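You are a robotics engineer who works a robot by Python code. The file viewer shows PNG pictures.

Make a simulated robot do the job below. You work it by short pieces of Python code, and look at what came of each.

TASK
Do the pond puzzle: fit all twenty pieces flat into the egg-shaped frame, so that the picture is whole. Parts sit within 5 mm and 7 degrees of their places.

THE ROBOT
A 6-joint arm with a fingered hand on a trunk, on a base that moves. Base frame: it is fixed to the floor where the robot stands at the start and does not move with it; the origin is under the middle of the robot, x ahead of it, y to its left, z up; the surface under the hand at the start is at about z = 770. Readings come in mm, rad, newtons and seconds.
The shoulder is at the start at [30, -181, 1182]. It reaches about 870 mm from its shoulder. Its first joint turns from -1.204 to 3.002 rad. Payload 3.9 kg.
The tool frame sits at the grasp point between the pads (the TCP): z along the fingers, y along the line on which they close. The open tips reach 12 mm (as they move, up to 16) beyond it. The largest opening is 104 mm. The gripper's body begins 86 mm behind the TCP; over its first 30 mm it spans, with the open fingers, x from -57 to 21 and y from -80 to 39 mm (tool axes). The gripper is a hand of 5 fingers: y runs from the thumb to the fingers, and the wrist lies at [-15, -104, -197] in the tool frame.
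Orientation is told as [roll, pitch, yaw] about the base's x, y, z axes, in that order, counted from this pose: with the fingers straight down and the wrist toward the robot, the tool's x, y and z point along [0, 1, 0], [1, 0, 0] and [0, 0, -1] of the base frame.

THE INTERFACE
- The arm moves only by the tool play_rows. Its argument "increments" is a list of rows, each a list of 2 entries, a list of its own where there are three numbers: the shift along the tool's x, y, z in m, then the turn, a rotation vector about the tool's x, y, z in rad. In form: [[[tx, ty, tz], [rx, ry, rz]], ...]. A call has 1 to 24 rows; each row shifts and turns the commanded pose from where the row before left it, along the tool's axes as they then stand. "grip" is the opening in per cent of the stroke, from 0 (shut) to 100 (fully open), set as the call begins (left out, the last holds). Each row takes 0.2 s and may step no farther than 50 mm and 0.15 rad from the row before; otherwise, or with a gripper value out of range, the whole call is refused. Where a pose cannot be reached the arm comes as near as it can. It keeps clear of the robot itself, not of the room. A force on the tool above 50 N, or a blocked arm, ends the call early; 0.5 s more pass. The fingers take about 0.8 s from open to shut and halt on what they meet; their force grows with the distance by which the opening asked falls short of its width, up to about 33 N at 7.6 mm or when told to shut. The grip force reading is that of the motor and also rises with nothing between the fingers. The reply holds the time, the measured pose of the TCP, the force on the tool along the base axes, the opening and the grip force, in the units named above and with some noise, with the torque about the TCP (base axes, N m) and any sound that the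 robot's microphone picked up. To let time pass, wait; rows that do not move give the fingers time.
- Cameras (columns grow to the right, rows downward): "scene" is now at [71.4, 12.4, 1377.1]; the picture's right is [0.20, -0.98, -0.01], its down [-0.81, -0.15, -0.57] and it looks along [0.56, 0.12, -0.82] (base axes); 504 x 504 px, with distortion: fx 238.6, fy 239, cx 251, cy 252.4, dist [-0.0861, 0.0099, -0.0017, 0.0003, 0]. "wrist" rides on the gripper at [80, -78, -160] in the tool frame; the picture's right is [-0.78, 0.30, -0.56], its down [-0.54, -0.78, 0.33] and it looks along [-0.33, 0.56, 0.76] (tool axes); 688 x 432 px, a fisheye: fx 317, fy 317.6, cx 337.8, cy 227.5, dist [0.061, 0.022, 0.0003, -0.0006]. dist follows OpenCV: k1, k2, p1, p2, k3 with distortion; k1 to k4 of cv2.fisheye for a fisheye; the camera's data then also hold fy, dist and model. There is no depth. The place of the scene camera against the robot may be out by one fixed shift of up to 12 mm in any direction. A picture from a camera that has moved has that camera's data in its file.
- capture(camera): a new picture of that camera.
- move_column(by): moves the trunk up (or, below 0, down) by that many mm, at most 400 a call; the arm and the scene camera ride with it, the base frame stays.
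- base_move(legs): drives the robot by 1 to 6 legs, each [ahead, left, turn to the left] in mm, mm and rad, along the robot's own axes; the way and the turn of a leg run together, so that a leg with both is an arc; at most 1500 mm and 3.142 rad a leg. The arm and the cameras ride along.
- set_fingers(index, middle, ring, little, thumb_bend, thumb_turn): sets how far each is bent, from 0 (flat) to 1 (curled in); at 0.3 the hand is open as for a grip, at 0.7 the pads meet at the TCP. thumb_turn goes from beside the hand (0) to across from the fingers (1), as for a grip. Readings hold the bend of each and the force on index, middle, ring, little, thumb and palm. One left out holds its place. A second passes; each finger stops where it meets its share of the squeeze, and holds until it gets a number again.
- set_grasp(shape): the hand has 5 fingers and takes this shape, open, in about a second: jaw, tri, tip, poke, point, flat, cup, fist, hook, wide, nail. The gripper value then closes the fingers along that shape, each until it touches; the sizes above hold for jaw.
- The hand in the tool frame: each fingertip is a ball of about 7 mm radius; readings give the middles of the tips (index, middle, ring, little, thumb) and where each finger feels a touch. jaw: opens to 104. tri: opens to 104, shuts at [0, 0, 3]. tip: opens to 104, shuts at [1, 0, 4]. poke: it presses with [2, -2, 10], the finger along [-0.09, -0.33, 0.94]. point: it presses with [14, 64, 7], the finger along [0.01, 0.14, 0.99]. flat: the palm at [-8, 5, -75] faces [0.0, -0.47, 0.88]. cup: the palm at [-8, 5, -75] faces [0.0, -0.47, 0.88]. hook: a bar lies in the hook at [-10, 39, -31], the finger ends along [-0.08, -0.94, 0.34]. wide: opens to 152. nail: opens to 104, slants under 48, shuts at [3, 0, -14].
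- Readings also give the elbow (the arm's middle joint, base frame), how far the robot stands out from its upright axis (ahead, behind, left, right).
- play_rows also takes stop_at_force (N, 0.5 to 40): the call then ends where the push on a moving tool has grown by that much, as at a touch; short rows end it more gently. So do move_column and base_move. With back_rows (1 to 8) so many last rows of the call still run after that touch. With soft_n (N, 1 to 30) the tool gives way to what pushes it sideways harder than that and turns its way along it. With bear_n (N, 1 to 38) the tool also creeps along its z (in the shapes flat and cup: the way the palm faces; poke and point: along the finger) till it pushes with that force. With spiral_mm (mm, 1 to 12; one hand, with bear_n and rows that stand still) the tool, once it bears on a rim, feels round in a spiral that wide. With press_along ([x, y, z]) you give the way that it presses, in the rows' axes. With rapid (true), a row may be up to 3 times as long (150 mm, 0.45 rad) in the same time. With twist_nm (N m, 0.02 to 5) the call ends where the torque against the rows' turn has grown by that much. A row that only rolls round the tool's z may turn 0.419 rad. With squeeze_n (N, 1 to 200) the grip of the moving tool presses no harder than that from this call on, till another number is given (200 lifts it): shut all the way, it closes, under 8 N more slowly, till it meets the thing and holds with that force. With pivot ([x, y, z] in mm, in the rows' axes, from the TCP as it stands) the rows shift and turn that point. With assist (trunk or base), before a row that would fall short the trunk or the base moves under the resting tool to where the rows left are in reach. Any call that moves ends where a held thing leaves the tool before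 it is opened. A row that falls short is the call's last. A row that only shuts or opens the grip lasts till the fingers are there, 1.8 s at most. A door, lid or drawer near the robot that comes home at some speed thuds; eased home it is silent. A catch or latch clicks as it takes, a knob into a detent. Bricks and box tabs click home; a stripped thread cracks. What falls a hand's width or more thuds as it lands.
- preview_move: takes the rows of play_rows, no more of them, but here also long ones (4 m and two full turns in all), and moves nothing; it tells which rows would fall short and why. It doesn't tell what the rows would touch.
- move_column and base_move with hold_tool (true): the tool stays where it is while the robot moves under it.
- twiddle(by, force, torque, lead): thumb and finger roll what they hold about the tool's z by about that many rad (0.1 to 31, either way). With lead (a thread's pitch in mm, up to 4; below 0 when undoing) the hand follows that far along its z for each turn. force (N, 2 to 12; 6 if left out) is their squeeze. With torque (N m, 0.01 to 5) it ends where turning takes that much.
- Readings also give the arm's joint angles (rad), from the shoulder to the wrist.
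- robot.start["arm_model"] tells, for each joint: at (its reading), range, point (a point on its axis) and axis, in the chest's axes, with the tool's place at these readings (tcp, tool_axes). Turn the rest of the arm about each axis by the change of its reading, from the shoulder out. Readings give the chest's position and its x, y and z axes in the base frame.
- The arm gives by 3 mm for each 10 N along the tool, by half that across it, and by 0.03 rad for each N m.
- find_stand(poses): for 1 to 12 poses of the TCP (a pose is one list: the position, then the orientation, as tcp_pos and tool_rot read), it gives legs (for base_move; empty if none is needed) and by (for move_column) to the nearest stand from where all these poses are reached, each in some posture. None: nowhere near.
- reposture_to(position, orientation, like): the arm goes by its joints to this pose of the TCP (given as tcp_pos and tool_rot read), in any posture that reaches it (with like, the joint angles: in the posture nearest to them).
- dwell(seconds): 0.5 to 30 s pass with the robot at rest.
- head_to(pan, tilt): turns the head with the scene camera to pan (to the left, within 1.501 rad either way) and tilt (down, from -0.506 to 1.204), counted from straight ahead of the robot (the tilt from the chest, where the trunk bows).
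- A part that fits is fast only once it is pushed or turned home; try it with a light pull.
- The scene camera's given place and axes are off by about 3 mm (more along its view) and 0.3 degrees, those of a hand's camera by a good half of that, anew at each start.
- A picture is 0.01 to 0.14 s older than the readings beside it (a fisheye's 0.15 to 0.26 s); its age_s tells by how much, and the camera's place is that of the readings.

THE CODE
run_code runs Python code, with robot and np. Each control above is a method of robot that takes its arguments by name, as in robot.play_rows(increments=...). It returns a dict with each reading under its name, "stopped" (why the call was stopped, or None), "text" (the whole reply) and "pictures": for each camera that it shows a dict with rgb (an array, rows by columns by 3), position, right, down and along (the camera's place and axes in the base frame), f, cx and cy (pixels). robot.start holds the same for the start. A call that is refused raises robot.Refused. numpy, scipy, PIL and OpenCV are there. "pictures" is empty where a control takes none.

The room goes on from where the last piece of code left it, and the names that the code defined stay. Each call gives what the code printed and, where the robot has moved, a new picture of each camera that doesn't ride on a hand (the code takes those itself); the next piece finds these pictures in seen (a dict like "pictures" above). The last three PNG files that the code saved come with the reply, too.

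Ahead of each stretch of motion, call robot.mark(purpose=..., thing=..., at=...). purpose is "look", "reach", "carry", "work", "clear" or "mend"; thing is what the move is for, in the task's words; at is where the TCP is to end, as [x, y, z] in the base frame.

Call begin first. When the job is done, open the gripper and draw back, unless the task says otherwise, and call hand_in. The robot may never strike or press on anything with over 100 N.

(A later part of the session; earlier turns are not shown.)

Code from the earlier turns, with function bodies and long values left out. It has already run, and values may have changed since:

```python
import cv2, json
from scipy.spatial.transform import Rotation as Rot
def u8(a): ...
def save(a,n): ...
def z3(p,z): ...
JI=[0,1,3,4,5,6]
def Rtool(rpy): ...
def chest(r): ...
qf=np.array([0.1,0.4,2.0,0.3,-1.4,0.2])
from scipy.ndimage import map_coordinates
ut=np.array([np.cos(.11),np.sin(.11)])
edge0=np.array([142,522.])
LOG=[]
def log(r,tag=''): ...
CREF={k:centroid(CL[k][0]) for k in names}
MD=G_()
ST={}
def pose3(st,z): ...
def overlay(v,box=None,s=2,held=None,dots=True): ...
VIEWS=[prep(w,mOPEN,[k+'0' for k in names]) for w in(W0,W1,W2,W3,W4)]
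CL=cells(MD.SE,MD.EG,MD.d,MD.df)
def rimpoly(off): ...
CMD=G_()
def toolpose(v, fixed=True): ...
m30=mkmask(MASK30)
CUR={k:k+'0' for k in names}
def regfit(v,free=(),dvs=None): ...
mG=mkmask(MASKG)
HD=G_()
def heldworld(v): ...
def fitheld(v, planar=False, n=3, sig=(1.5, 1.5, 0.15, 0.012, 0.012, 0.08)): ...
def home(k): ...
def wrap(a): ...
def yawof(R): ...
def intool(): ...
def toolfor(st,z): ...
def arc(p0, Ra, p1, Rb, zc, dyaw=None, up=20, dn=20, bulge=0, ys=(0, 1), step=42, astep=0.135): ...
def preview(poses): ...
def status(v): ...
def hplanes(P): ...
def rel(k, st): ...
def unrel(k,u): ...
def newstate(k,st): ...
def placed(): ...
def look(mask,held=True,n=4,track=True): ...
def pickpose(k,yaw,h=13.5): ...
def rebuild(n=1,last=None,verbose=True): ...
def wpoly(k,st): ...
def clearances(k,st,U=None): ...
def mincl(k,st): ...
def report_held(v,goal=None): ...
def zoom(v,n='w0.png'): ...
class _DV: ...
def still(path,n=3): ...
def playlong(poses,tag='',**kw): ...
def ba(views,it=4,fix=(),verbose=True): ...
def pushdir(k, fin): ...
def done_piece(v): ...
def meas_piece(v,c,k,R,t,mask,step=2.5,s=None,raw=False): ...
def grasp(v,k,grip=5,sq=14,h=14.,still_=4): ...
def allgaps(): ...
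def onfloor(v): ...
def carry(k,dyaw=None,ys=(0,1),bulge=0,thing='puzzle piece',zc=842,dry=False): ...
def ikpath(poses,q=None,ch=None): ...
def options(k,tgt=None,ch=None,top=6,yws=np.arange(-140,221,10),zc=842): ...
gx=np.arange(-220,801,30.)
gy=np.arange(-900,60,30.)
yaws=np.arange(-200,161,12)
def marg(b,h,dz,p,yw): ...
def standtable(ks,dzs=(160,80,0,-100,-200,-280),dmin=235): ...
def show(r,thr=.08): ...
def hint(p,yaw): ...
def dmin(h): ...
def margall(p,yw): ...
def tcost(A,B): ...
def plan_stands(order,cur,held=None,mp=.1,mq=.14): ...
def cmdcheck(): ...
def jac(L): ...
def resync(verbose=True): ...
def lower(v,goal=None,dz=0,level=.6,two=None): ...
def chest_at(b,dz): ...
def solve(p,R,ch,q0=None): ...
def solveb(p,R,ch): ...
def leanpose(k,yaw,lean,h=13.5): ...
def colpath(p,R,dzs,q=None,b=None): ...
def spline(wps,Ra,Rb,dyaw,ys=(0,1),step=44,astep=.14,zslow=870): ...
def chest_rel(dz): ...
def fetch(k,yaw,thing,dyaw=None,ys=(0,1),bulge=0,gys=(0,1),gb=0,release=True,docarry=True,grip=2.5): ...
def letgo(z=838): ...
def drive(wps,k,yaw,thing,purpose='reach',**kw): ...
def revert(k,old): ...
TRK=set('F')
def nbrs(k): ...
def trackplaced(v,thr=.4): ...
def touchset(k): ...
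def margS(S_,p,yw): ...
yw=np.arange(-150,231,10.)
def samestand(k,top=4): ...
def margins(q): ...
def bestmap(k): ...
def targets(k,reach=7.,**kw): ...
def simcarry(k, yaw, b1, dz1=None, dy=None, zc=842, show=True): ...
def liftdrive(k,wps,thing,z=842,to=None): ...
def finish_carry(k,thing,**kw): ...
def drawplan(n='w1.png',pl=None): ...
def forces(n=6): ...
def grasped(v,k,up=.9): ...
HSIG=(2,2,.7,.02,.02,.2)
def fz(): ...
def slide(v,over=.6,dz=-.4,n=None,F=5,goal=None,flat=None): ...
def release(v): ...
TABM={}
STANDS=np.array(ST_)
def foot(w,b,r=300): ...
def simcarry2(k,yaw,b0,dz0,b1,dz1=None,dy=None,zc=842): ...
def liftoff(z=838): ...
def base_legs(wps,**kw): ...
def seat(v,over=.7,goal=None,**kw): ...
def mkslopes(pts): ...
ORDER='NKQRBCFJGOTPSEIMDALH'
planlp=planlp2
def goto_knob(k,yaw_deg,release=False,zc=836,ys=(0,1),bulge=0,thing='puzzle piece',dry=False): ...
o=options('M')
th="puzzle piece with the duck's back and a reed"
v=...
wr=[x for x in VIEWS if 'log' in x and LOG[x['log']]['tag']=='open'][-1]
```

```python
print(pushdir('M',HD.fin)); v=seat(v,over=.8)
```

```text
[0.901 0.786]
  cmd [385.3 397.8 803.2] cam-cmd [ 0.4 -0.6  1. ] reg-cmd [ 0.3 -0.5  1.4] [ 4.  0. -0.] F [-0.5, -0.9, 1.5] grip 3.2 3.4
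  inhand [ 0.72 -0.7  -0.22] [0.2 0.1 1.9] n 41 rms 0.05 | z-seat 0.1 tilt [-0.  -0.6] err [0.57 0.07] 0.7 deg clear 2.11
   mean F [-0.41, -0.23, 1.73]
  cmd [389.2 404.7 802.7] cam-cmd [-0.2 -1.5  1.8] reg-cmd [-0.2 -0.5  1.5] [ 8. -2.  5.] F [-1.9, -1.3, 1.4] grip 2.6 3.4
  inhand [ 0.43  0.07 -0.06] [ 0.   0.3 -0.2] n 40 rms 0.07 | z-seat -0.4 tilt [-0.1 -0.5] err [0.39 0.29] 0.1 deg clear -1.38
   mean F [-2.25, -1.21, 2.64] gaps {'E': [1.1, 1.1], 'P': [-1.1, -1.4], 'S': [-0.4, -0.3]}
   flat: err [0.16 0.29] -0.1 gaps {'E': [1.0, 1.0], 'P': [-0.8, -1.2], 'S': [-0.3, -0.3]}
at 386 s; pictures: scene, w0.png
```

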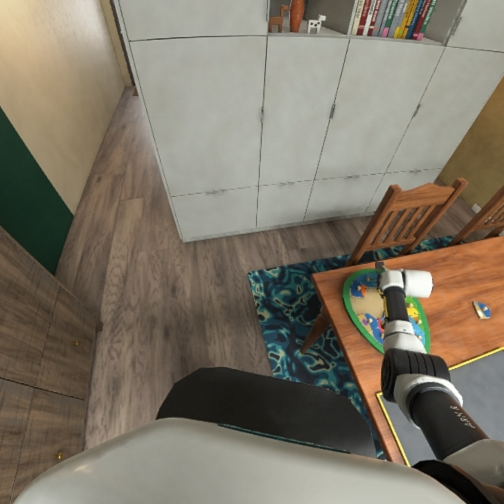

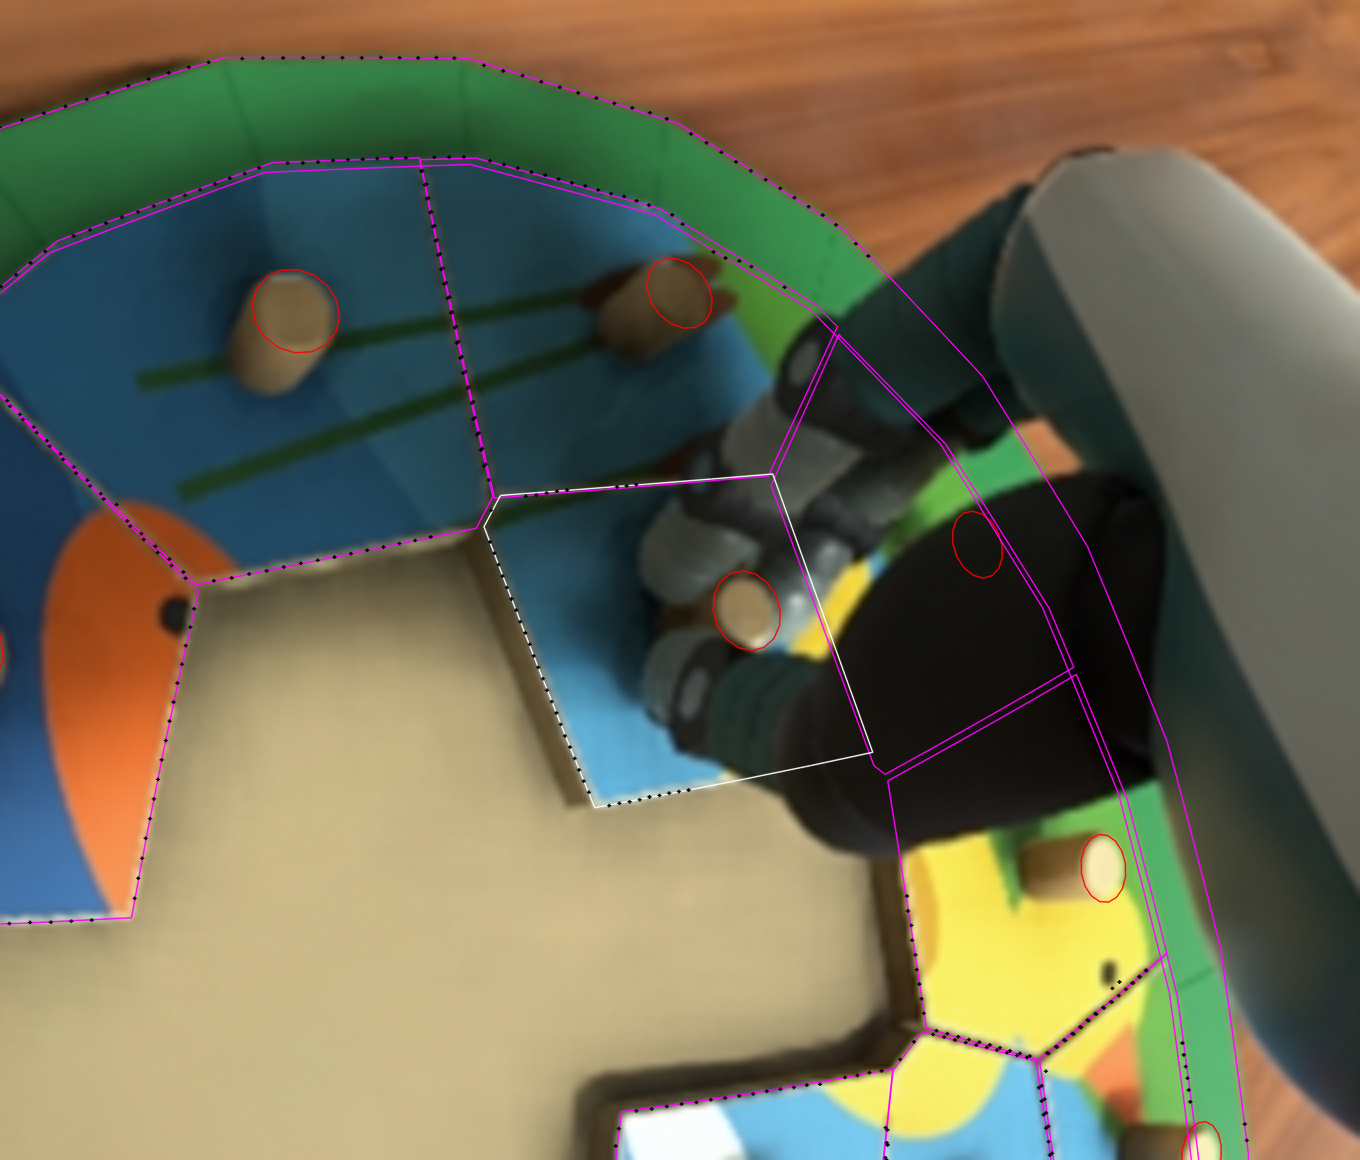

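```python
newstate('P',unrel('P',HD.plan['P'][0])); w=release(v); rebuild(1,3); zoom(w); allgaps()
done=[x for x in ORDER if CUR[x] and CUR[x][1]!='0']; fx={x:rel(x,ST[CUR[x]]) for x in done}
import itertools
for o in itertools.permutations('DALH'):
    p0,_,_=planlp(done+list(o),fx,gmin=.0); p_,_,_=planlp(done+list(o),fx,gmin=.05,loose=.02); print(''.join(o),[float(round(p0[x][2],1)) for x in o],[float(round(p_[x][2],1)) for x in o])
```

```text
release moved M [0. 0.] 0.0 tool axes [0. 0.] gaps {'E': [1.0, 1.0], 'P': [-0.1, -0.2], 'S': [-0.3, -0.3]}
  BA n 34419 px 0.12 EG [165.35 118.6    0.2 ]; d [0.28]; df [0.78]; zr [787.52]; wr [21.15]; zt [786.91]; zb [781.1]; zp [789.8]; he [-1.17  1.34 -1.59  2.33 -3.7  -0.33]; fr [360.3  327.35  -1.46]
   B3 [1.309 0.349 0.007] {'C': [0.6, 0.2], 'G': [0.4, 0.3], 'J': [0.2, -0.1], 'R': [0.3, 0.5], 'N': [-0.2, -0.2], 'K': [0.2, 0.5]}
   C3 [ 1.145 -0.05   0.017] {'G': [-0.0, 0.3], 'B': [0.2, 0.6], 'K': [-0.2, 0.1], 'Q': [0.1, 1.0], 'T': [0.3, 0.8]}
   E1 [-1.162  0.778 -0.005] {'I': [0.1, 0.5], 'M': [1.2, 1.2], 'S': [0.2, 0.1], 'e11': [-0.3, -0.5], 'e12': [-0.2, -0.3], 'e13': [0.0, -0.1]}
   F2 [ 2.183  0.425 -0.   ] {'R': [0.4, 0.2], 'J': [0.8, 0.1], 'O': [0.2, -0.0], 'e19': [0.4, 0.3], 'e20': [0.0, 0.0]}
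   G1 [1.505 0.225 0.012] {'B': [0.3, 0.4], 'C': [0.3, -0.0], 'J': [1.0, 0.9]}
   I2 [-0.989  1.097 -0.013] {'E': [0.5, 0.1], 'e13': [0.8, 0.6], 'e14': [1.2, 0.7], 'e15': [1.3, 0.9]}
   J2 [2.095 0.112 0.014] {'B': [-0.1, 0.2], 'G': [0.9, 1.0], 'O': [0.0, 0.3], 'F': [0.1, 0.8]}
   K3 [0.498 0.529 0.001] {'Q': [0.1, 0.1], 'C': [0.1, -0.2], 'B': [0.5, 0.2], 'N': [0.3, 0.0], 'e1': [0.1, 0.1], 'e2': [0.0, 0.1], 'e3': [0.1, 0.1]}
   M1 [-1.089  1.697  0.008] {'E': [1.2, 1.2], 'P': [-0.5, -0.1], 'S': [-0.4, 0.1]}
   N5 [0.477 0.928 0.007] {'K': [0.0, 0.3], 'B': [-0.2, -0.2], 'R': [0.0, 0.3], 'e22': [0.7, 0.8], 'e23': [0.4, 0.5], 'e0': [0.0, 0.2], 'e1': [-0.1, 0.1]}
   O2 [2.709 0.224 0.004] {'F': [-0.0, 0.2], 'J': [0.3, 0.0], 'e17': [0.7, 0.8], 'e18': [0.3, 0.5], 'e19': [0.1, 0.1]}
   P4 [-0.055  0.757  0.   ] {'S': [1.3, 1.4], 'M': [-0.1, -0.5], 'T': [2.0, 2.0], 'e6': [0.0, 0.0], 'e7': [0.0, 0.0], 'e8': [0.1, 0.1]}
   Q1 [0.728 0.086 0.   ] {'T': [-0.0, -0.1], 'C': [1.0, 0.1], 'K': [0.1, 0.1], 'e3': [0.3, 0.3], 'e4': [0.4, 0.4], 'e5': [0.5, 0.5]}
   R4 [1.62  0.808 0.002] {'N': [0.3, 0.0], 'B': [0.5, 0.3], 'F': [0.2, 0.4], 'e20': [0.6, 0.6], 'e21': [0.3, 0.4], 'e22': [-0.1, -0.1]}
   S1 [-0.734  0.3   -0.002] {'E': [0.1, 0.2], 'M': [0.2, -0.4], 'P': [1.4, 1.3], 'e8': [0.2, 0.2], 'e9': [0.1, 0.0], 'e10': [-0.0, -0.1], 'e11': [-0.0, -0.1]}
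   T2 [ 1.322 -0.011  0.001] {'P': [2.0, 2.0], 'C': [0.8, 0.3], 'Q': [-0.1, -0.0], 'e5': [0.4, 0.5], 'e6': [0.7, 0.8]}
DALH [1.8, 2.2, 1.1, 1.4] [1.8, 2.2, 1.6, 1.8]
DAHL [1.8, 2.2, 1.4, 1.1] [1.8, 2.2, 1.8, 1.6]
DLAH [1.8, 1.1, 2.2, 1.4] [2.0, 1.8, 2.0, 1.8]
DLHA [1.8, 1.1, 1.8, 1.5] [1.9, 1.8, 1.8, 1.8]
DHAL [1.8, 2.3, 1.5, 1.1] [1.9, 2.2, 1.8, 1.8]
DHLA [1.8, 2.3, 1.1, 1.4] [1.9, 2.2, 1.8, 1.8]
ADLH [2.2, 1.8, 1.1, 1.4] [2.1, 1.9, 1.6, 1.8]
ADHL [2.2, 1.8, 1.4, 1.1] [2.1, 1.9, 1.8, 1.6]
ALDH [2.2, 1.4, 1.2, 1.5] [2.0, 1.6, 1.8, 1.9]
ALHD [2.2, 1.4, 1.5, 1.2] [2.0, 1.6, 2.0, 1.7]
AHDL [2.2, 1.7, 1.7, 1.1] [2.1, 2.2, 1.8, 1.6]
AHLD [2.2, 1.6, 1.4, 1.2] [2.0, 2.2, 1.6, 1.7]
LDAH [1.9, 1.2, 1.7, 1.6] [2.4, 1.4, 1.6, 2.0]
LDHA [1.9, 1.2, 2.0, 1.5] [2.6, 1.4, 2.0, 1.6]
LADH [1.9, 1.7, 1.2, 1.6] [2.4, 1.6, 1.4, 2.0]
LAHD [1.9, 1.7, 1.6, 1.2] [2.5, 1.6, 2.1, 1.4]
LHDA [1.9, 2.0, 1.0, 1.4] [2.5, 2.1, 1.3, 1.4]
LHAD [1.9, 2.0, 1.4, 1.0] [2.5, 2.1, 1.4, 1.3]
HDAL [3.0, 1.2, 1.3, 1.1] [3.0, 1.3, 1.4, 1.8]
HDLA [3.0, 1.2, 1.1, 1.3] [3.0, 1.3, 1.8, 1.4]
HADL [3.0, 1.3, 1.2, 1.1] [3.0, 1.4, 1.3, 1.8]
HALD [3.0, 1.4, 1.5, 1.0] [3.0, 1.4, 1.8, 1.3]
HLDA [3.0, 1.5, 1.0, 1.4] [3.0, 2.0, 1.3, 1.4]
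HLAD [3.0, 1.5, 1.4, 1.0] [3.0, 2.0, 1.4, 1.3]
at 387 s; pictures: scene, w0.png
```

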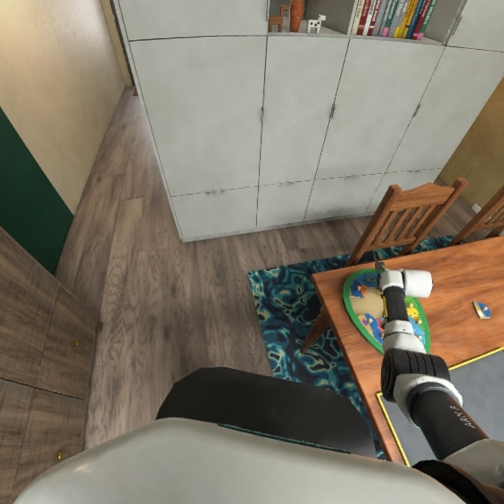

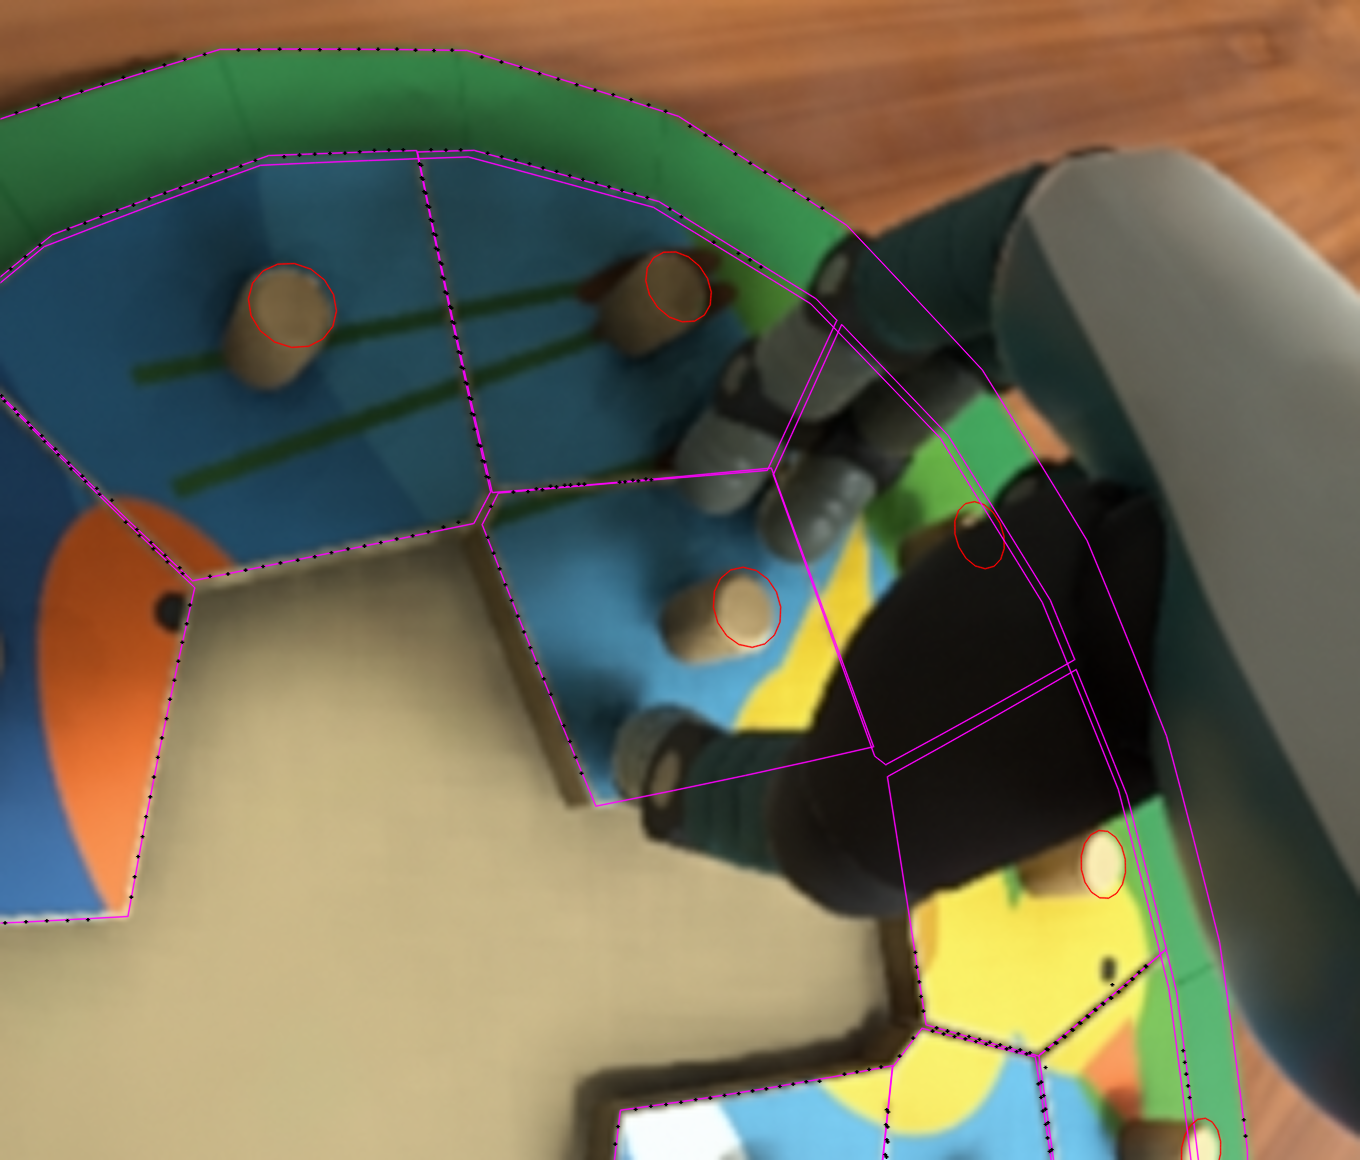

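```python
b=LOG[-1]['robot x, y, heading']
for o in('DALH','ADLH','ALDH','DAHL','ALHD','DHAL'): pl=plan_stands(o,[b[0],b[1],b[2],160],mp=.17,mq=.27)
```

```text
total 29.7
D [-46.22  40.     1.4  120.  ] [-46.22  40.     1.4  120.  ] [-60.   222.82   0.25   0.38]
A [-46.22  40.     1.4   40.  ] [-127.03  -30.      1.4    40.  ] [20.   13.64  0.27  0.42]
L [-130.55  -30.      0.6    40.  ] [-197.45  -30.      0.9    40.  ] [70.   -5.5   0.27  0.28]
H [-197.45  -30.      0.9    40.  ] [-197.45  -30.      1.1    40.  ] [ 20.   -46.6    0.27   0.29]
total 32.1
A [-46.22  40.     1.4   40.  ] [-84.46  40.     1.5   40.  ] [30.   13.64  0.24  0.28]
D [-46.22  40.     1.3   40.  ] [-46.22  40.     1.3   40.  ] [-80.   222.82   0.18   0.5 ]
L [-130.55  -30.      0.6    40.  ] [-197.45  -30.      0.9    40.  ] [70.   -5.5   0.27  0.28]
H [-197.45  -30.      0.9    40.  ] [-197.45  -30.      1.1    40.  ] [ 20.   -46.6    0.27   0.29]
total 34.4
A [-46.22  40.     1.4   40.  ] [-80.59   5.     1.5   40.  ] [30.   13.64  0.24  0.31]
L [-84.11   5.     0.6   40.  ] [-46.22  40.     1.3   40.  ] [100.    -5.5    0.22   0.49]
D [-46.22  40.     1.3   40.  ] [-46.22  40.     1.3   40.  ] [-80.   222.82   0.18   0.5 ]
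H [-197.45  -30.      0.9    40.  ] [-197.45  -30.      1.1    40.  ] [ 20.   -46.6    0.27   0.29]
total 31.8
D [-46.22  40.     1.4  120.  ] [-46.22  40.     1.4  120.  ] [-60.   222.82   0.25   0.38]
A [-46.22  40.     1.4   40.  ] [-127.03  -30.      1.4    40.  ] [20.   13.64  0.27  0.42]
H [ -40.82 -100.      0.9    40.  ] [-205.19   40.      0.7    40.  ] [130.   -46.6    0.2    0.28]
L [-205.19   40.      0.7    40.  ] [-205.19   40.      1.1    40.  ] [-30.    -5.5    0.3    0.28]
total 32.8
A [-46.22  40.     1.4   40.  ] [-127.03  -30.      1.4    40.  ] [20.   13.64  0.27  0.42]
L [-130.55  -30.      0.6    40.  ] [-197.45  -30.      0.9    40.  ] [70.   -5.5   0.27  0.28]
H [-197.45  -30.      0.9    40.  ] [-197.45  -30.      1.1    40.  ] [ 20.   -46.6    0.27   0.29]
D [-46.22  40.     1.3   40.  ] [-46.22  40.     1.3   40.  ] [-80.   222.82   0.18   0.5 ]
total 36.1
D [-46.22  40.     1.4  120.  ] [-46.22  40.     1.4  120.  ] [-60.   222.82   0.25   0.38]
H [-48.55 -30.     0.9  120.  ] [-61.69 180.     1.3  120.  ] [ 80.  -46.6   0.2   0.3]
A [-61.69 180.     1.3   80.  ] [-142.49  110.      1.3    80.  ] [20.   13.64  0.25  0.33]
L [-209.05   75.      0.8    80.  ] [-209.05   75.      1.1    80.  ] [-30.    -5.5    0.2    0.33]
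at 387 s; pictures: none, as the robot has not moved
```

```python
ORDER='NKQRBCFJGOTPSEIMDALH'
for b1,dz in(([-48,40,1.4],80),([-50,60,1.4],80),([-48,40,1.4],60),([-52,70,1.35],70),([-46,20,1.42],70),([-52,70,1.42],90),([-55,100,1.35],80)):
    ch=chest_at(b1,dz); o=options('D',ch=ch,top=2); ra=[]
    for yaw in(0,10,20,30,40):
        p,R=pickpose('A',np.radians(yaw)); ra.append(round(float(solveb(p,R,ch)[1]),2))
    print(b1,dz,'d',round((edge0-b1[:2])@ut),o,'A pick',ra)
```

```text
[-48, 40, 1.4] 80 d 242 [] A pick [-9.0, -9.0, -9.0, -9.0, -9.0]
[-50, 60, 1.4] 80 d 242 [] A pick [-9.0, -9.0, -9.0, -9.0, -9.0]
[-48, 40, 1.4] 60 d 242 [] A pick [-9.0, 0.01, 0.11, -9.0, -9.0]
[-52, 70, 1.35] 70 d 242 [] A pick [-9.0, -9.0, -9.0, -9.0, -9.0]
[-46, 20, 1.42] 70 d 242 [(-0.361, 0.01, -70, 223, (0.4, 1), -70, 0.08)] A pick [-9.0, -9.0, -9.0, -9.0, -9.0]
[-52, 70, 1.42] 90 d 242 [] A pick [-9.0, -9.0, -9.0, -9.0, -9.0]
[-55, 100, 1.35] 80 d 242 [] A pick [-9.0, 0.06, 0.09, -9.0, -9.0]
at 387 s; pictures: none, as the robot has not moved
```

```python
def tabm(b,dz,P,yawdeg):
    d=P-np.array(b[:2]); cs,sn=np.cos(b[2]),np.sin(b[2]); qx=d[...,0]*cs+d[...,1]*sn; qy=-d[...,0]*sn+d[...,1]*cs
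    c=np.broadcast_arrays((qx-gx[0])/30,(qy-gy[0])/30,(yawdeg-np.degrees(b[2])-yaws[0])/12)
    return map_coordinates(TABM[dz],c,order=1,cval=-.3)
YS=[(0,1),(0,.7),(0,.5),(.3,1),(.5,1),(.15,.85)]; BL=[0,-60,-120,-180,60,120]
def pathscan(a,t,d,b,dz,ys0):
    u=np.linspace(0,1,25); dd=t-a; nn=np.array([-dd[1],dd[0]])/np.linalg.norm(dd)
    P=a+u[:,None]*dd+(np.array(BL)[:,None]*np.sin(np.pi*u))[...,None]*nn
    W=np.array([np.clip((u-y0)/(y1-y0),0,1) for y0,y1 in YS])
    M=tabm(b,dz,P[None,:,None],np.array(ys0)[:,None,None,None]+d*W[None,None]); m=M.min(-1); i=np.unravel_index((np.minimum(m,.3)-np.abs(BL)[None,:,None]*2e-4-np.arange(len(YS))*.004).argmax(),m.shape)
    return round(float(m[i]),2),int(ys0[i[0]]),BL[i[1]],YS[i[2]],round(float(M[i][0]),2),round(float(M[i][-1]),2)
def standscan(k,d,dzs=(40,80,120,160),top=5,S=None):
    S=STANDS if S is None else S; out=[]
    for s in S:
        if s[3] not in dzs: continue
        A_=tabm(s,s[3],ST[k+'0'][:2],yw); B_=tabm(s,s[3],home(k)[:2],yw+d); ok=np.minimum(A_,B_)>.08
        if ok.any(): out.append((pathscan(ST[k+'0'][:2],home(k)[:2],d,s,s[3],yw[ok]),s.round(2).tolist()))
    return sorted(out,key=lambda x:-x[0][0])[:top]
for d in(223,-137):
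    for dz in(40,80,120,160):
        for o in standscan('D',d,(dz,),3): print(d,o)
```

```text
223 ((0.19, -70, -120, (0, 1), 0.19, 0.19), [-51.25, 40.0, 1.2, 40.0])
223 ((0.17, -70, -120, (0, 1), 0.17, 0.23), [-38.49, -30.0, 1.3, 40.0])
223 ((0.16, -70, -60, (0, 1), 0.22, 0.16), [-47.39, 5.0, 1.2, 40.0])
223 ((0.19, -60, 0, (0, 1), 0.28, 0.19), [-38.49, -30.0, 1.3, 80.0])
223 ((0.13, -60, 0, (0, 1), 0.26, 0.13), [-47.39, 5.0, 1.2, 80.0])
223 ((0.12, -60, 0, (0.3, 1), 0.25, 0.12), [-51.25, 40.0, 1.2, 80.0])
223 ((0.09, -50, 0, (0, 1), 0.29, 0.09), [-55.12, 75.0, 1.2, 120.0])
223 ((0.09, -50, 0, (0, 1), 0.27, 0.09), [-42.36, 5.0, 1.3, 120.0])
223 ((0.08, -50, 0, (0, 1), 0.18, 0.08), [-51.25, 40.0, 1.2, 120.0])
223 ((0.04, -50, 60, (0.5, 1), 0.09, 0.31), [-50.09, 75.0, 1.4, 160.0])
223 ((0.01, -40, 60, (0.5, 1), 0.29, 0.12), [-42.36, 5.0, 1.5, 160.0])
223 ((-0.07, -40, -120, (0, 1), 0.12, 0.38), [-53.96, 110.0, 1.5, 160.0])
at 387 s; pictures: none, as the robot has not moved
```

```python
def tiltpose(st,z,phi,al):
    u=np.array([np.cos(phi),np.sin(phi),0]); R,t=pose3(st,z); return Rot.from_rotvec(np.cross([0,0,1.],u)*al).as_matrix()@R,t
def obstacles(k,states=None):
    ob=[]
    for s in (placed() if states is None else states):
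        if s[0]!=k and np.linalg.norm(ST[s][:2]-home(k)[:2])<130: ob.append((s[0],)+tuple(hplanes(wpoly(s[0],ST[s]))))
    R,t=pose3(MD.fr,MD.zr); return ob,hplanes((z3(rimpoly(0)[0],0)@R.T+t)[:,:2])
def sidepts(k):
    P=CL[k][0]-CREF[k]; Q=np.concatenate([np.linspace(P[i],P[(i+1)%len(P)],max(2,int(np.linalg.norm(P[i]-P[(i+1)%len(P)])/2.5)))[:-1] for i in range(len(P))])
    return np.concatenate([z3(Q,z) for z in(-10,-8,-6,-4,-2,0)])
def clear3(k,R,t,OB,zm=.8,U=None,SP=None,detail=False):
    X=(sidepts(k) if SP is None else SP)@R.T+t; U=np.zeros((1,2)) if U is None else U; out={}
    a=X[X[:,2]<MD.zp+zm][:,:2]
    if len(a):
        for nm,n,c in OB[0]: out[nm]=((a@n.T-c)[None]+(U@n.T)[:,None]).max(2).min(1)
    a=X[X[:,2]<MD.zr+zm][:,:2]
    if len(a): n,c=OB[1]; out['rim']=(c-(a@n.T).max(0)[None]-U@n.T).min(1)
    if detail: return {n:round(float(x[0]),1) for n,x in out.items() if x[0]<8}
    return np.min(list(out.values()),0) if out else np.full(len(U),20.)
print(hplanes(wpoly('T',ST[CUR['T']]))[0].shape,(hplanes(wpoly('T',ST[CUR['T']]))[0]@ST[CUR['T']][:2]-hplanes(wpoly('T',ST[CUR['T']]))[1]).round(1))
uu=np.arange(-6,6.01,.25); UU=np.array([(a,b_) for a in uu for b_ in uu if a*a+b_*b_<=36])
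def tiltscan(k,OB,al=np.radians(8),depth=3.5,phis=np.arange(0,360,15)):
    SP=sidepts(k); h0=home(k); out=[]
    for ph in np.radians(phis):
        u=np.array([np.cos(ph),np.sin(ph)]); R,t=tiltpose(h0,0,ph,al); z=MD.zp-depth-(SP@R.T)[:,2].min(); t[2]=z
        c=clear3(k,R,t,OB,U=UU,SP=SP); j=(np.minimum(c,3.5)-.05*np.linalg.norm(UU,axis=1)).argmax()
        cin=clear3(k,R,t,OB,zm=-1.,U=UU,SP=SP); ok=cin>0; j2=np.where(ok,UU@u-.15*np.abs(UU@[-u[1],u[0]]-UU[j]@[-u[1],u[0]]),-99).argmax()
        Rf,tf=pose3(h0+np.r_[UU[j2],0],MD.zp); X=SP[SP[:,2]==-10]; Xw=X@R.T+t; rear=X[Xw[:,2]>MD.zp-1]
        g=clear3(k,Rf,tf-np.r_[u*10*np.sin(al)*.65,0],OB,SP=rear)[0]
        out.append((int(round(np.degrees(ph))),round(float(c[j]),1),round(float(g),1),round(z-MD.zp,1),UU[j].tolist(),UU[j2].tolist()))
    return out
targets('D'); print(HD.fin-home('D'))
for o in tiltscan('D',obstacles('D')): print(o)
```

```text
(6, 2) [-30.3 -33.1 -33.9 -31.5 -31.5 -32.1]
  plan D final [ 0.71   1.396 -0.   ] (as they lie [1.367 0.622 0.001] ) drop off [-2.596  0.961  0.01 ] clear 1.74 viol 0.0 last [2.2, 1.1, 1.4] [2.2, 1.6, 1.8]
   final gaps {'G': [2.1, 1.5], 'C': [0.5, 0.4], 'T': [-0.5, -0.6], 'M': [2.6, 2.2]}
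[ 1.466 -0.551  0.   ]
(0, 1.6, 1.1, np.float64(11.3), [0.0, 0.75], [2.5, 0.5])
(15, 1.6, -0.4, np.float64(11.7), [0.0, 1.0], [2.5, 1.0])
(30, 3.4, -0.2, np.float64(11.7), [-5.75, 0.5], [1.5, 2.5])
(45, 3.5, -0.7, np.float64(11.4), [-2.25, 0.0], [0.75, 3.25])
(60, 3.6, 1.5, np.float64(10.8), [-2.5, 0.0], [0.5, 3.25])
(75, 3.6, 2.8, np.float64(9.9), [-2.75, 0.0], [-1.0, 3.5])
(90, 3.5, 3.1, np.float64(10.2), [-3.0, 0.0], [-3.75, 4.0])
(105, 3.6, -0.2, np.float64(10.8), [-3.5, 0.0], [-4.25, 4.0])
(120, 2.7, -0.4, np.float64(11.2), [-5.75, 1.25], [-4.25, 4.0])
(135, 2.4, -0.3, np.float64(11.2), [5.25, -0.75], [-4.5, 3.75])
(150, 2.5, 0.0, np.float64(11.5), [5.25, -1.0], [-5.0, 3.25])
(165, 2.5, 1.0, np.float64(11.7), [5.75, -1.5], [-5.75, 1.5])
(180, 2.4, -0.3, np.float64(11.5), [5.25, -1.75], [-6.0, 0.0])
(195, 2.3, -0.7, np.float64(11.2), [5.0, -2.0], [-5.75, -0.75])
(210, 3.5, -0.7, np.float64(11.2), [-3.0, 2.0], [-5.75, -1.0])
(225, 3.5, -0.6, np.float64(10.8), [-2.75, 2.25], [-5.75, -1.0])
(240, 3.5, 3.2, np.float64(10.2), [-2.5, 2.0], [-5.25, -1.25])
(255, 3.6, 3.1, np.float64(10.0), [-2.25, 2.0], [-2.75, -2.0])
(270, 3.5, 0.5, np.float64(10.7), [-2.0, 1.75], [-0.5, -2.75])
(285, 3.5, 0.0, np.float64(11.1), [-1.5, 2.0], [0.75, -2.75])
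(300, 3.6, -0.0, np.float64(11.5), [-2.25, 2.25], [0.75, -2.75])
(315, 1.7, -0.5, np.float64(11.6), [-0.25, -0.25], [1.75, -2.25])
(330, 1.7, 0.8, np.float64(11.4), [0.0, 0.0], [2.0, -1.75])
(345, 1.6, 1.6, np.float64(10.8), [-0.5, 0.5], [2.25, -0.75])
at 387 s; pictures: none, as the robot has not moved
```

```python
def simsame(k,yaw,b,dz,d,phi,al=np.radians(8),zc=842):
    ch=chest_at(b,dz); p,R=pickpose(k,np.radians(yaw)); q=qf.copy(); q[5]=-(np.radians(yaw)-b[2])+.3; q,m0,el=solve(p,R,ch,q)
    Rb=Rtool([0,0,np.radians(yaw+d)]); Rt=tiltpose(home(k),0,phi,al)[0]@pose3(home(k),0)[0].T@Rb; best=None
    for bl in(0,-60,-120):
        for ys in((0,1),(0,.7),(.3,1)):
            path=arc(p,R,np.r_[home(k)[:2],MD.zp+30],Rt,zc,dyaw=np.radians(d),up=22,dn=12,ys=ys,bulge=bl,step=44,astep=.14)+[(np.r_[home(k)[:2],MD.zp+24],Rt),(np.r_[home(k)[:2],MD.zp+14],Rb)]; Q,mg=ikpath(path,q,ch)
            if best is None or mg.min()>best[0]+.02: best=(round(float(mg.min()),2),mg[-2:].round(2).tolist(),bl,ys,Q[-1].round(2).tolist())
    return round(float(m0),2),best
for b1,dz in(([-40,-30,1.3],80),([-42,-15,1.3],80),([-42,-15,1.27],65),([-45,5,1.25],60),([-40,-30,1.3],50)):
    for yaw in(-68,-60): print(b1,dz,yaw,simsame('D',yaw,b1,dz,223,np.radians(85)))
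```

```text
[-40, -30, 1.3] 80 -68 (0.22, (0.19, [0.23, 0.33], 0, (0, 1), [0.56, 0.42, 1.12, 1.03, -1.68, -1.5]))
[-40, -30, 1.3] 80 -60 (0.36, (0.13, [0.18, 0.26], 0, (0, 1), [0.63, 0.39, 1.01, 0.98, -1.75, -1.66]))
[-42, -15, 1.3] 80 -68 (0.26, (0.18, [0.21, 0.32], -60, (0, 1), [0.5, 0.45, 1.19, 1.07, -1.68, -1.48]))
[-42, -15, 1.3] 80 -60 (0.39, (0.11, [0.15, 0.25], 0, (0.3, 1), [0.57, 0.42, 1.1, 1.03, -1.76, -1.63]))
[-42, -15, 1.27] 65 -68 (0.31, (0.14, [0.17, 0.28], -60, (0, 1), [0.53, 0.43, 1.23, 1.05, -1.73, -1.46]))
[-42, -15, 1.27] 65 -60 (0.43, (0.07, [0.11, 0.2], 0, (0.3, 1), [0.59, 0.4, 1.14, 1.01, -1.81, -1.6]))
[-45, 5, 1.25] 60 -68 (0.36, (0.11, [0.14, 0.26], -60, (0, 1), [0.48, 0.45, 1.31, 1.09, -1.75, -1.43]))
[-45, 5, 1.25] 60 -60 (0.46, (0.04, [0.07, 0.18], 0, (0.3, 1), [0.55, 0.42, 1.23, 1.05, -1.83, -1.57]))
[-40, -30, 1.3] 50 -68 (0.37, (0.13, [0.15, 0.27], -60, (0, 1), [0.54, 0.46, 1.26, 1.08, -1.73, -1.41]))
[-40, -30, 1.3] 50 -60 (0.4, (0.04, [0.09, 0.19], 0, (0.3, 1), [0.61, 0.43, 1.17, 1.05, -1.82, -1.55]))
at 387 s; pictures: none, as the robot has not moved
```

```python
th="puzzle piece with the duck's body"
b1=[-43,-15,1.3]; b0=np.array(LOG[-1]['robot x, y, heading']); Rz=Rot.from_rotvec([0,0,b1[2]-b0[2]]).as_matrix(); p=Rz@(np.r_[CMD.p[:2],845]-np.r_[b0[:2],0])+np.r_[b1[:2],0]
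print(p,[o[:3] for o in colpath(p,Rz@CMD.R,[160,120,80],np.array(LOG[-1]['joint angles'])[JI],b1)])
liftoff(845); r=drive([b1],'D',-66,th)
if not r['stopped']:
    r=log(robot.move_column(by=-80,hold_tool=True),'col'); print(r['stopped'],r['tcp_pos'],r['time'],chest(r)[0],chest_at(r['robot x, y, heading'],80)[0],chest(r)[1][2],chest_at(r['robot x, y, heading'],80)[1][2],r['trunk travel left (down, up)']); resync()
    print(options('D',top=4,yws=np.arange(-80,-40,4)))
```

```text
[464.044 426.274 845.   ] [(160, 0.52, [229.0, 87.0, 1080.0]), (120, 0.65, [236.0, 80.0, 1035.0]), (80, 0.67, [244.0, 79.0, 994.0])]
  base [-50.8   -13.4     1.291] d 250 cmd [460.2 423.3 845. ] read [461.2, 428.7, 844.9] t 390.7
  resync [1.6 3.7 1. ] [ 0.4 -0.4  5.7]
None [462.2, 426.5, 846.2] 392.6 [ -83.1  -43.2 1264. ] [ -82.186  -42.025 1266.25 ] [-0.011 -0.02   1.   ] [-0.015 -0.02   1.   ] [-366.0, 91.0]
  resync [0. 0. 0.] [0. 0. 0.]
[(-0.125, 0.22, -64, 223, (0, 1), -70, 0.08), (-0.162, 0.18, -60, 223, (0, 1), -70, 0.08), (-0.189, 0.14, -68, 223, (0, 1), 0, 0.08), (-0.197, 0.13, -56, 223, (0, 1), -70, 0.08)]
at 393 s; pictures: scene
```

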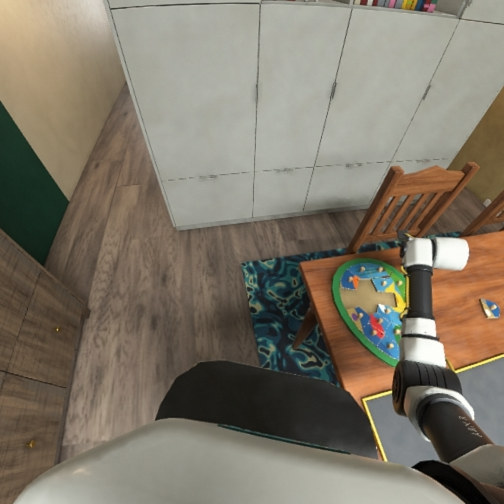

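```python
from types import SimpleNamespace as NS
def plan_tilt(k,phi_deg,al_deg=8,depth=3.5,verbose=True,dth=(-.015,0,.015),fin=None):
    OB=obstacles(k); SP=sidepts(k); X=SP[SP[:,2]==-10]; ph=np.radians(phi_deg); al=np.radians(al_deg); u=np.array([np.cos(ph),np.sin(ph)]); best=None
    fin=HD.fin if fin is None else fin
    for dt in dth:
        h0=home(k)+[0,0,dt]; R,t=tiltpose(h0,0,ph,al); z=MD.zp-depth-(SP@R.T)[:,2].min(); t[2]=z; inn=(X@R.T+t)[:,2]<MD.zp-1
        Rf,tf=pose3(h0,MD.zp); cf=clear3(k,Rf,tf,OB,U=UU,SP=X[inn]); cr=clear3(k,Rf,tf,OB,U=UU,SP=X[~inn])
        sc=np.minimum(cr,3.2)+3*np.minimum(cf-.15,0)-.06*np.linalg.norm(UU+h0[:2]-fin[:2],axis=1)-abs(dt)*4; j2=sc.argmax()
        U2=UU[j2]+u*10*np.sin(al)*.65; c=clear3(k,R,t,OB,U=UU,SP=SP); s1=np.minimum(c,3.3)-.08*np.linalg.norm(UU-U2,axis=1); j=s1.argmax()
        if best is None or sc[j2]+.5*s1[j]>best[0]: best=(sc[j2]+.5*s1[j],NS(ph=ph,al=al,u=u,z=z,dip=h0+np.r_[UU[j],0],fwd=h0+np.r_[U2,0],flat=h0+np.r_[UU[j2],0],c1=c[j],c3=cr[j2],cf=cf[j2],front=X[inn],rear=X[~inn]))
    T=best[1]
    if verbose: print('  tilt',phi_deg,'h %.1f'%(T.z-MD.zp),'dip',(T.dip-home(k)).round(2),'c1 %.1f'%T.c1,'flat',(T.flat-home(k)).round(2),'front %.1f rear %.1f'%(T.cf,T.c3),'fin',(fin-home(k)).round(2))
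    return T
def toolfor3(R,t):
    Rp,tp_=intool(); Rt=R@Rp.T; return t-Rt@tp_,Rt
def piecemove3(v,Rg,tg,level=1.):
    R,t=heldworld(v); dR=Rg@R.T
    if level<1: rv=Rot.from_matrix(dR).as_rotvec(); rv[:2]*=level; dR=Rot.from_rotvec(rv).as_matrix()
    tp_,Rt=toolpose(v); p0,R0_=v['cmd']; return p0+R0_@(Rt.T@(dR@(tp_-t)+tg-tp_)),R0_@(Rt.T@dR@Rt)
def carry_tilt(k,T,thing,dyaw=None,ys=(0,1),bulge=0,zc=845):
    p1,Rb=toolfor3(*tiltpose(T.dip,T.z+7.,T.ph,T.al)); d=wrap(yawof(Rb)-yawof(CMD.R)); c=[]
    if dyaw is not None: d=np.radians(dyaw)+wrap(d-np.radians(dyaw))
    for ys_,bl in [(ys,bulge)]+[(a,b) for b in(0,-60,-110,50) for a in((0,1),(0,.7),(.3,1))]:
        path=arc(CMD.p,CMD.R,p1,Rb,zc,dyaw=d,up=22 if CMD.p[2]<825 else 0,dn=14,ys=ys_,bulge=bl,step=44,astep=.135); Q,mg=ikpath(path)
        c.append((min(mg.min(),.2)-len(path)*.004-abs(bl)*2e-4-len(c)*1e-4,mg.min(),mg[-1],ys_,bl,path))
    c.sort(key=lambda x:-x[0]); pv='model'
    for sc,m,me,ys_,bl,path in c[:5]:
        if m<-.05: break
        pv=preview(path)
        if not pv: break
    print('  carry',ys_,bl,'rows',len(path),'margin',round(m,2),'end',round(me,2),pv or '')
    if pv: return None
    robot.mark(purpose='carry',thing=thing,at=[float(x) for x in toolfor(HD.fin,MD.zp)[0]])
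    playlong(path,'carry'); v=look(mG); fitheld(v,sig=HSIG); return v
w=fetch('D',-64,th,docarry=False,release=False)
if w is not None and HD.k=='D':
    targets('D'); TI=plan_tilt('D',255); TRK.clear(); TRK.update('MPT'); v=carry_tilt('D',TI,th,dyaw=223,bulge=-70)
    if v is not None: rebuild(1,2); targets('D'); TI=plan_tilt('D',255); report_held(v,TI.dip); zoom(v); allgaps()
```

```text
reach (0, 1) 0 rows 17 margin 0.37 
  cmd [701.2  35.7 828.9] cam-cmd [-0.3 -4.2 -0.2] reg-cmd [-0.6 -4.1 -0.8] [ 6. -5.  0.] F [1.1, -0.3, 0.5] grip 0.1 30.7
  knob [ 2.  -1.5 41.2]
  grip 9.7 7.2 [2.1, 5.9, 0.1, 0.0, 6.9, 0.1] [-0.1, -0.8, 0.1] 401.3
Traceback (most recent call last):
  File "code57", line 26, in grasped
    addview(v,mG,(k,R,t)); reg(v,4)
                           ~~~^^^^^
  File "code33", line 17, in reg
    measure(v); regfit(v,free)
                ~~~~~~^^^^^^^^
  File "code33", line 31, in regfit
    s=least_squares(res,np.r_[v['dv'],S0_],x_scale='jac'); v['dv']=s.x[:6]
  File "code33", line 29, in res
    a=np.concatenate(out); a=np.sign(a)*np.sqrt(np.log1p((a/2)**2))
ValueError: need at least one array to concatenate
at 401 s; pictures: scene
```

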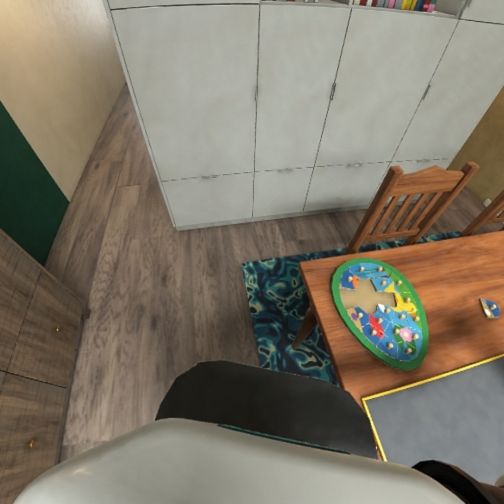

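```python
_regfit=regfit if '_regfit' not in globals() else _regfit
def regfit(v,free=(),dvs=None):
    if not v['m'] or not sum(len(r['li']) for r in v['m'].values()):
        i=[j for j,x in enumerate(VIEWS) if x is v][0]; v['dv']=VIEWS[i-1]['dv'].copy(); v['cov']=np.eye(6); return
    return _regfit(v,free,dvs)
w=VIEWS.pop(); CUR['D']='D0'; print(VIEWS[-1]['dv']); grasped(w,'D'); zoom(w,'w1.png'); VIEWS.pop()
fitheld(w,sig=(3,3,3,.02,.02,.1)); print(HD.x.round(2),HD.sd.round(2)); HD.R,HD.t=HD.R0,HD.t0
```

```text
[-0.211  0.292  0.471  0.871 -0.156 -1.51 ]
  grasp turned it -7.8 deg; sd [0.064 0.068 0.003] n 48 rms 0.14 in tool [-1.8  2.  14.5]
[-0.74 -0.36 -1.35  0.01 -0.01 -0.  ] [0.41 0.21 1.08 0.01 0.01 0.  ]
at 401 s; pictures: w1.png
```

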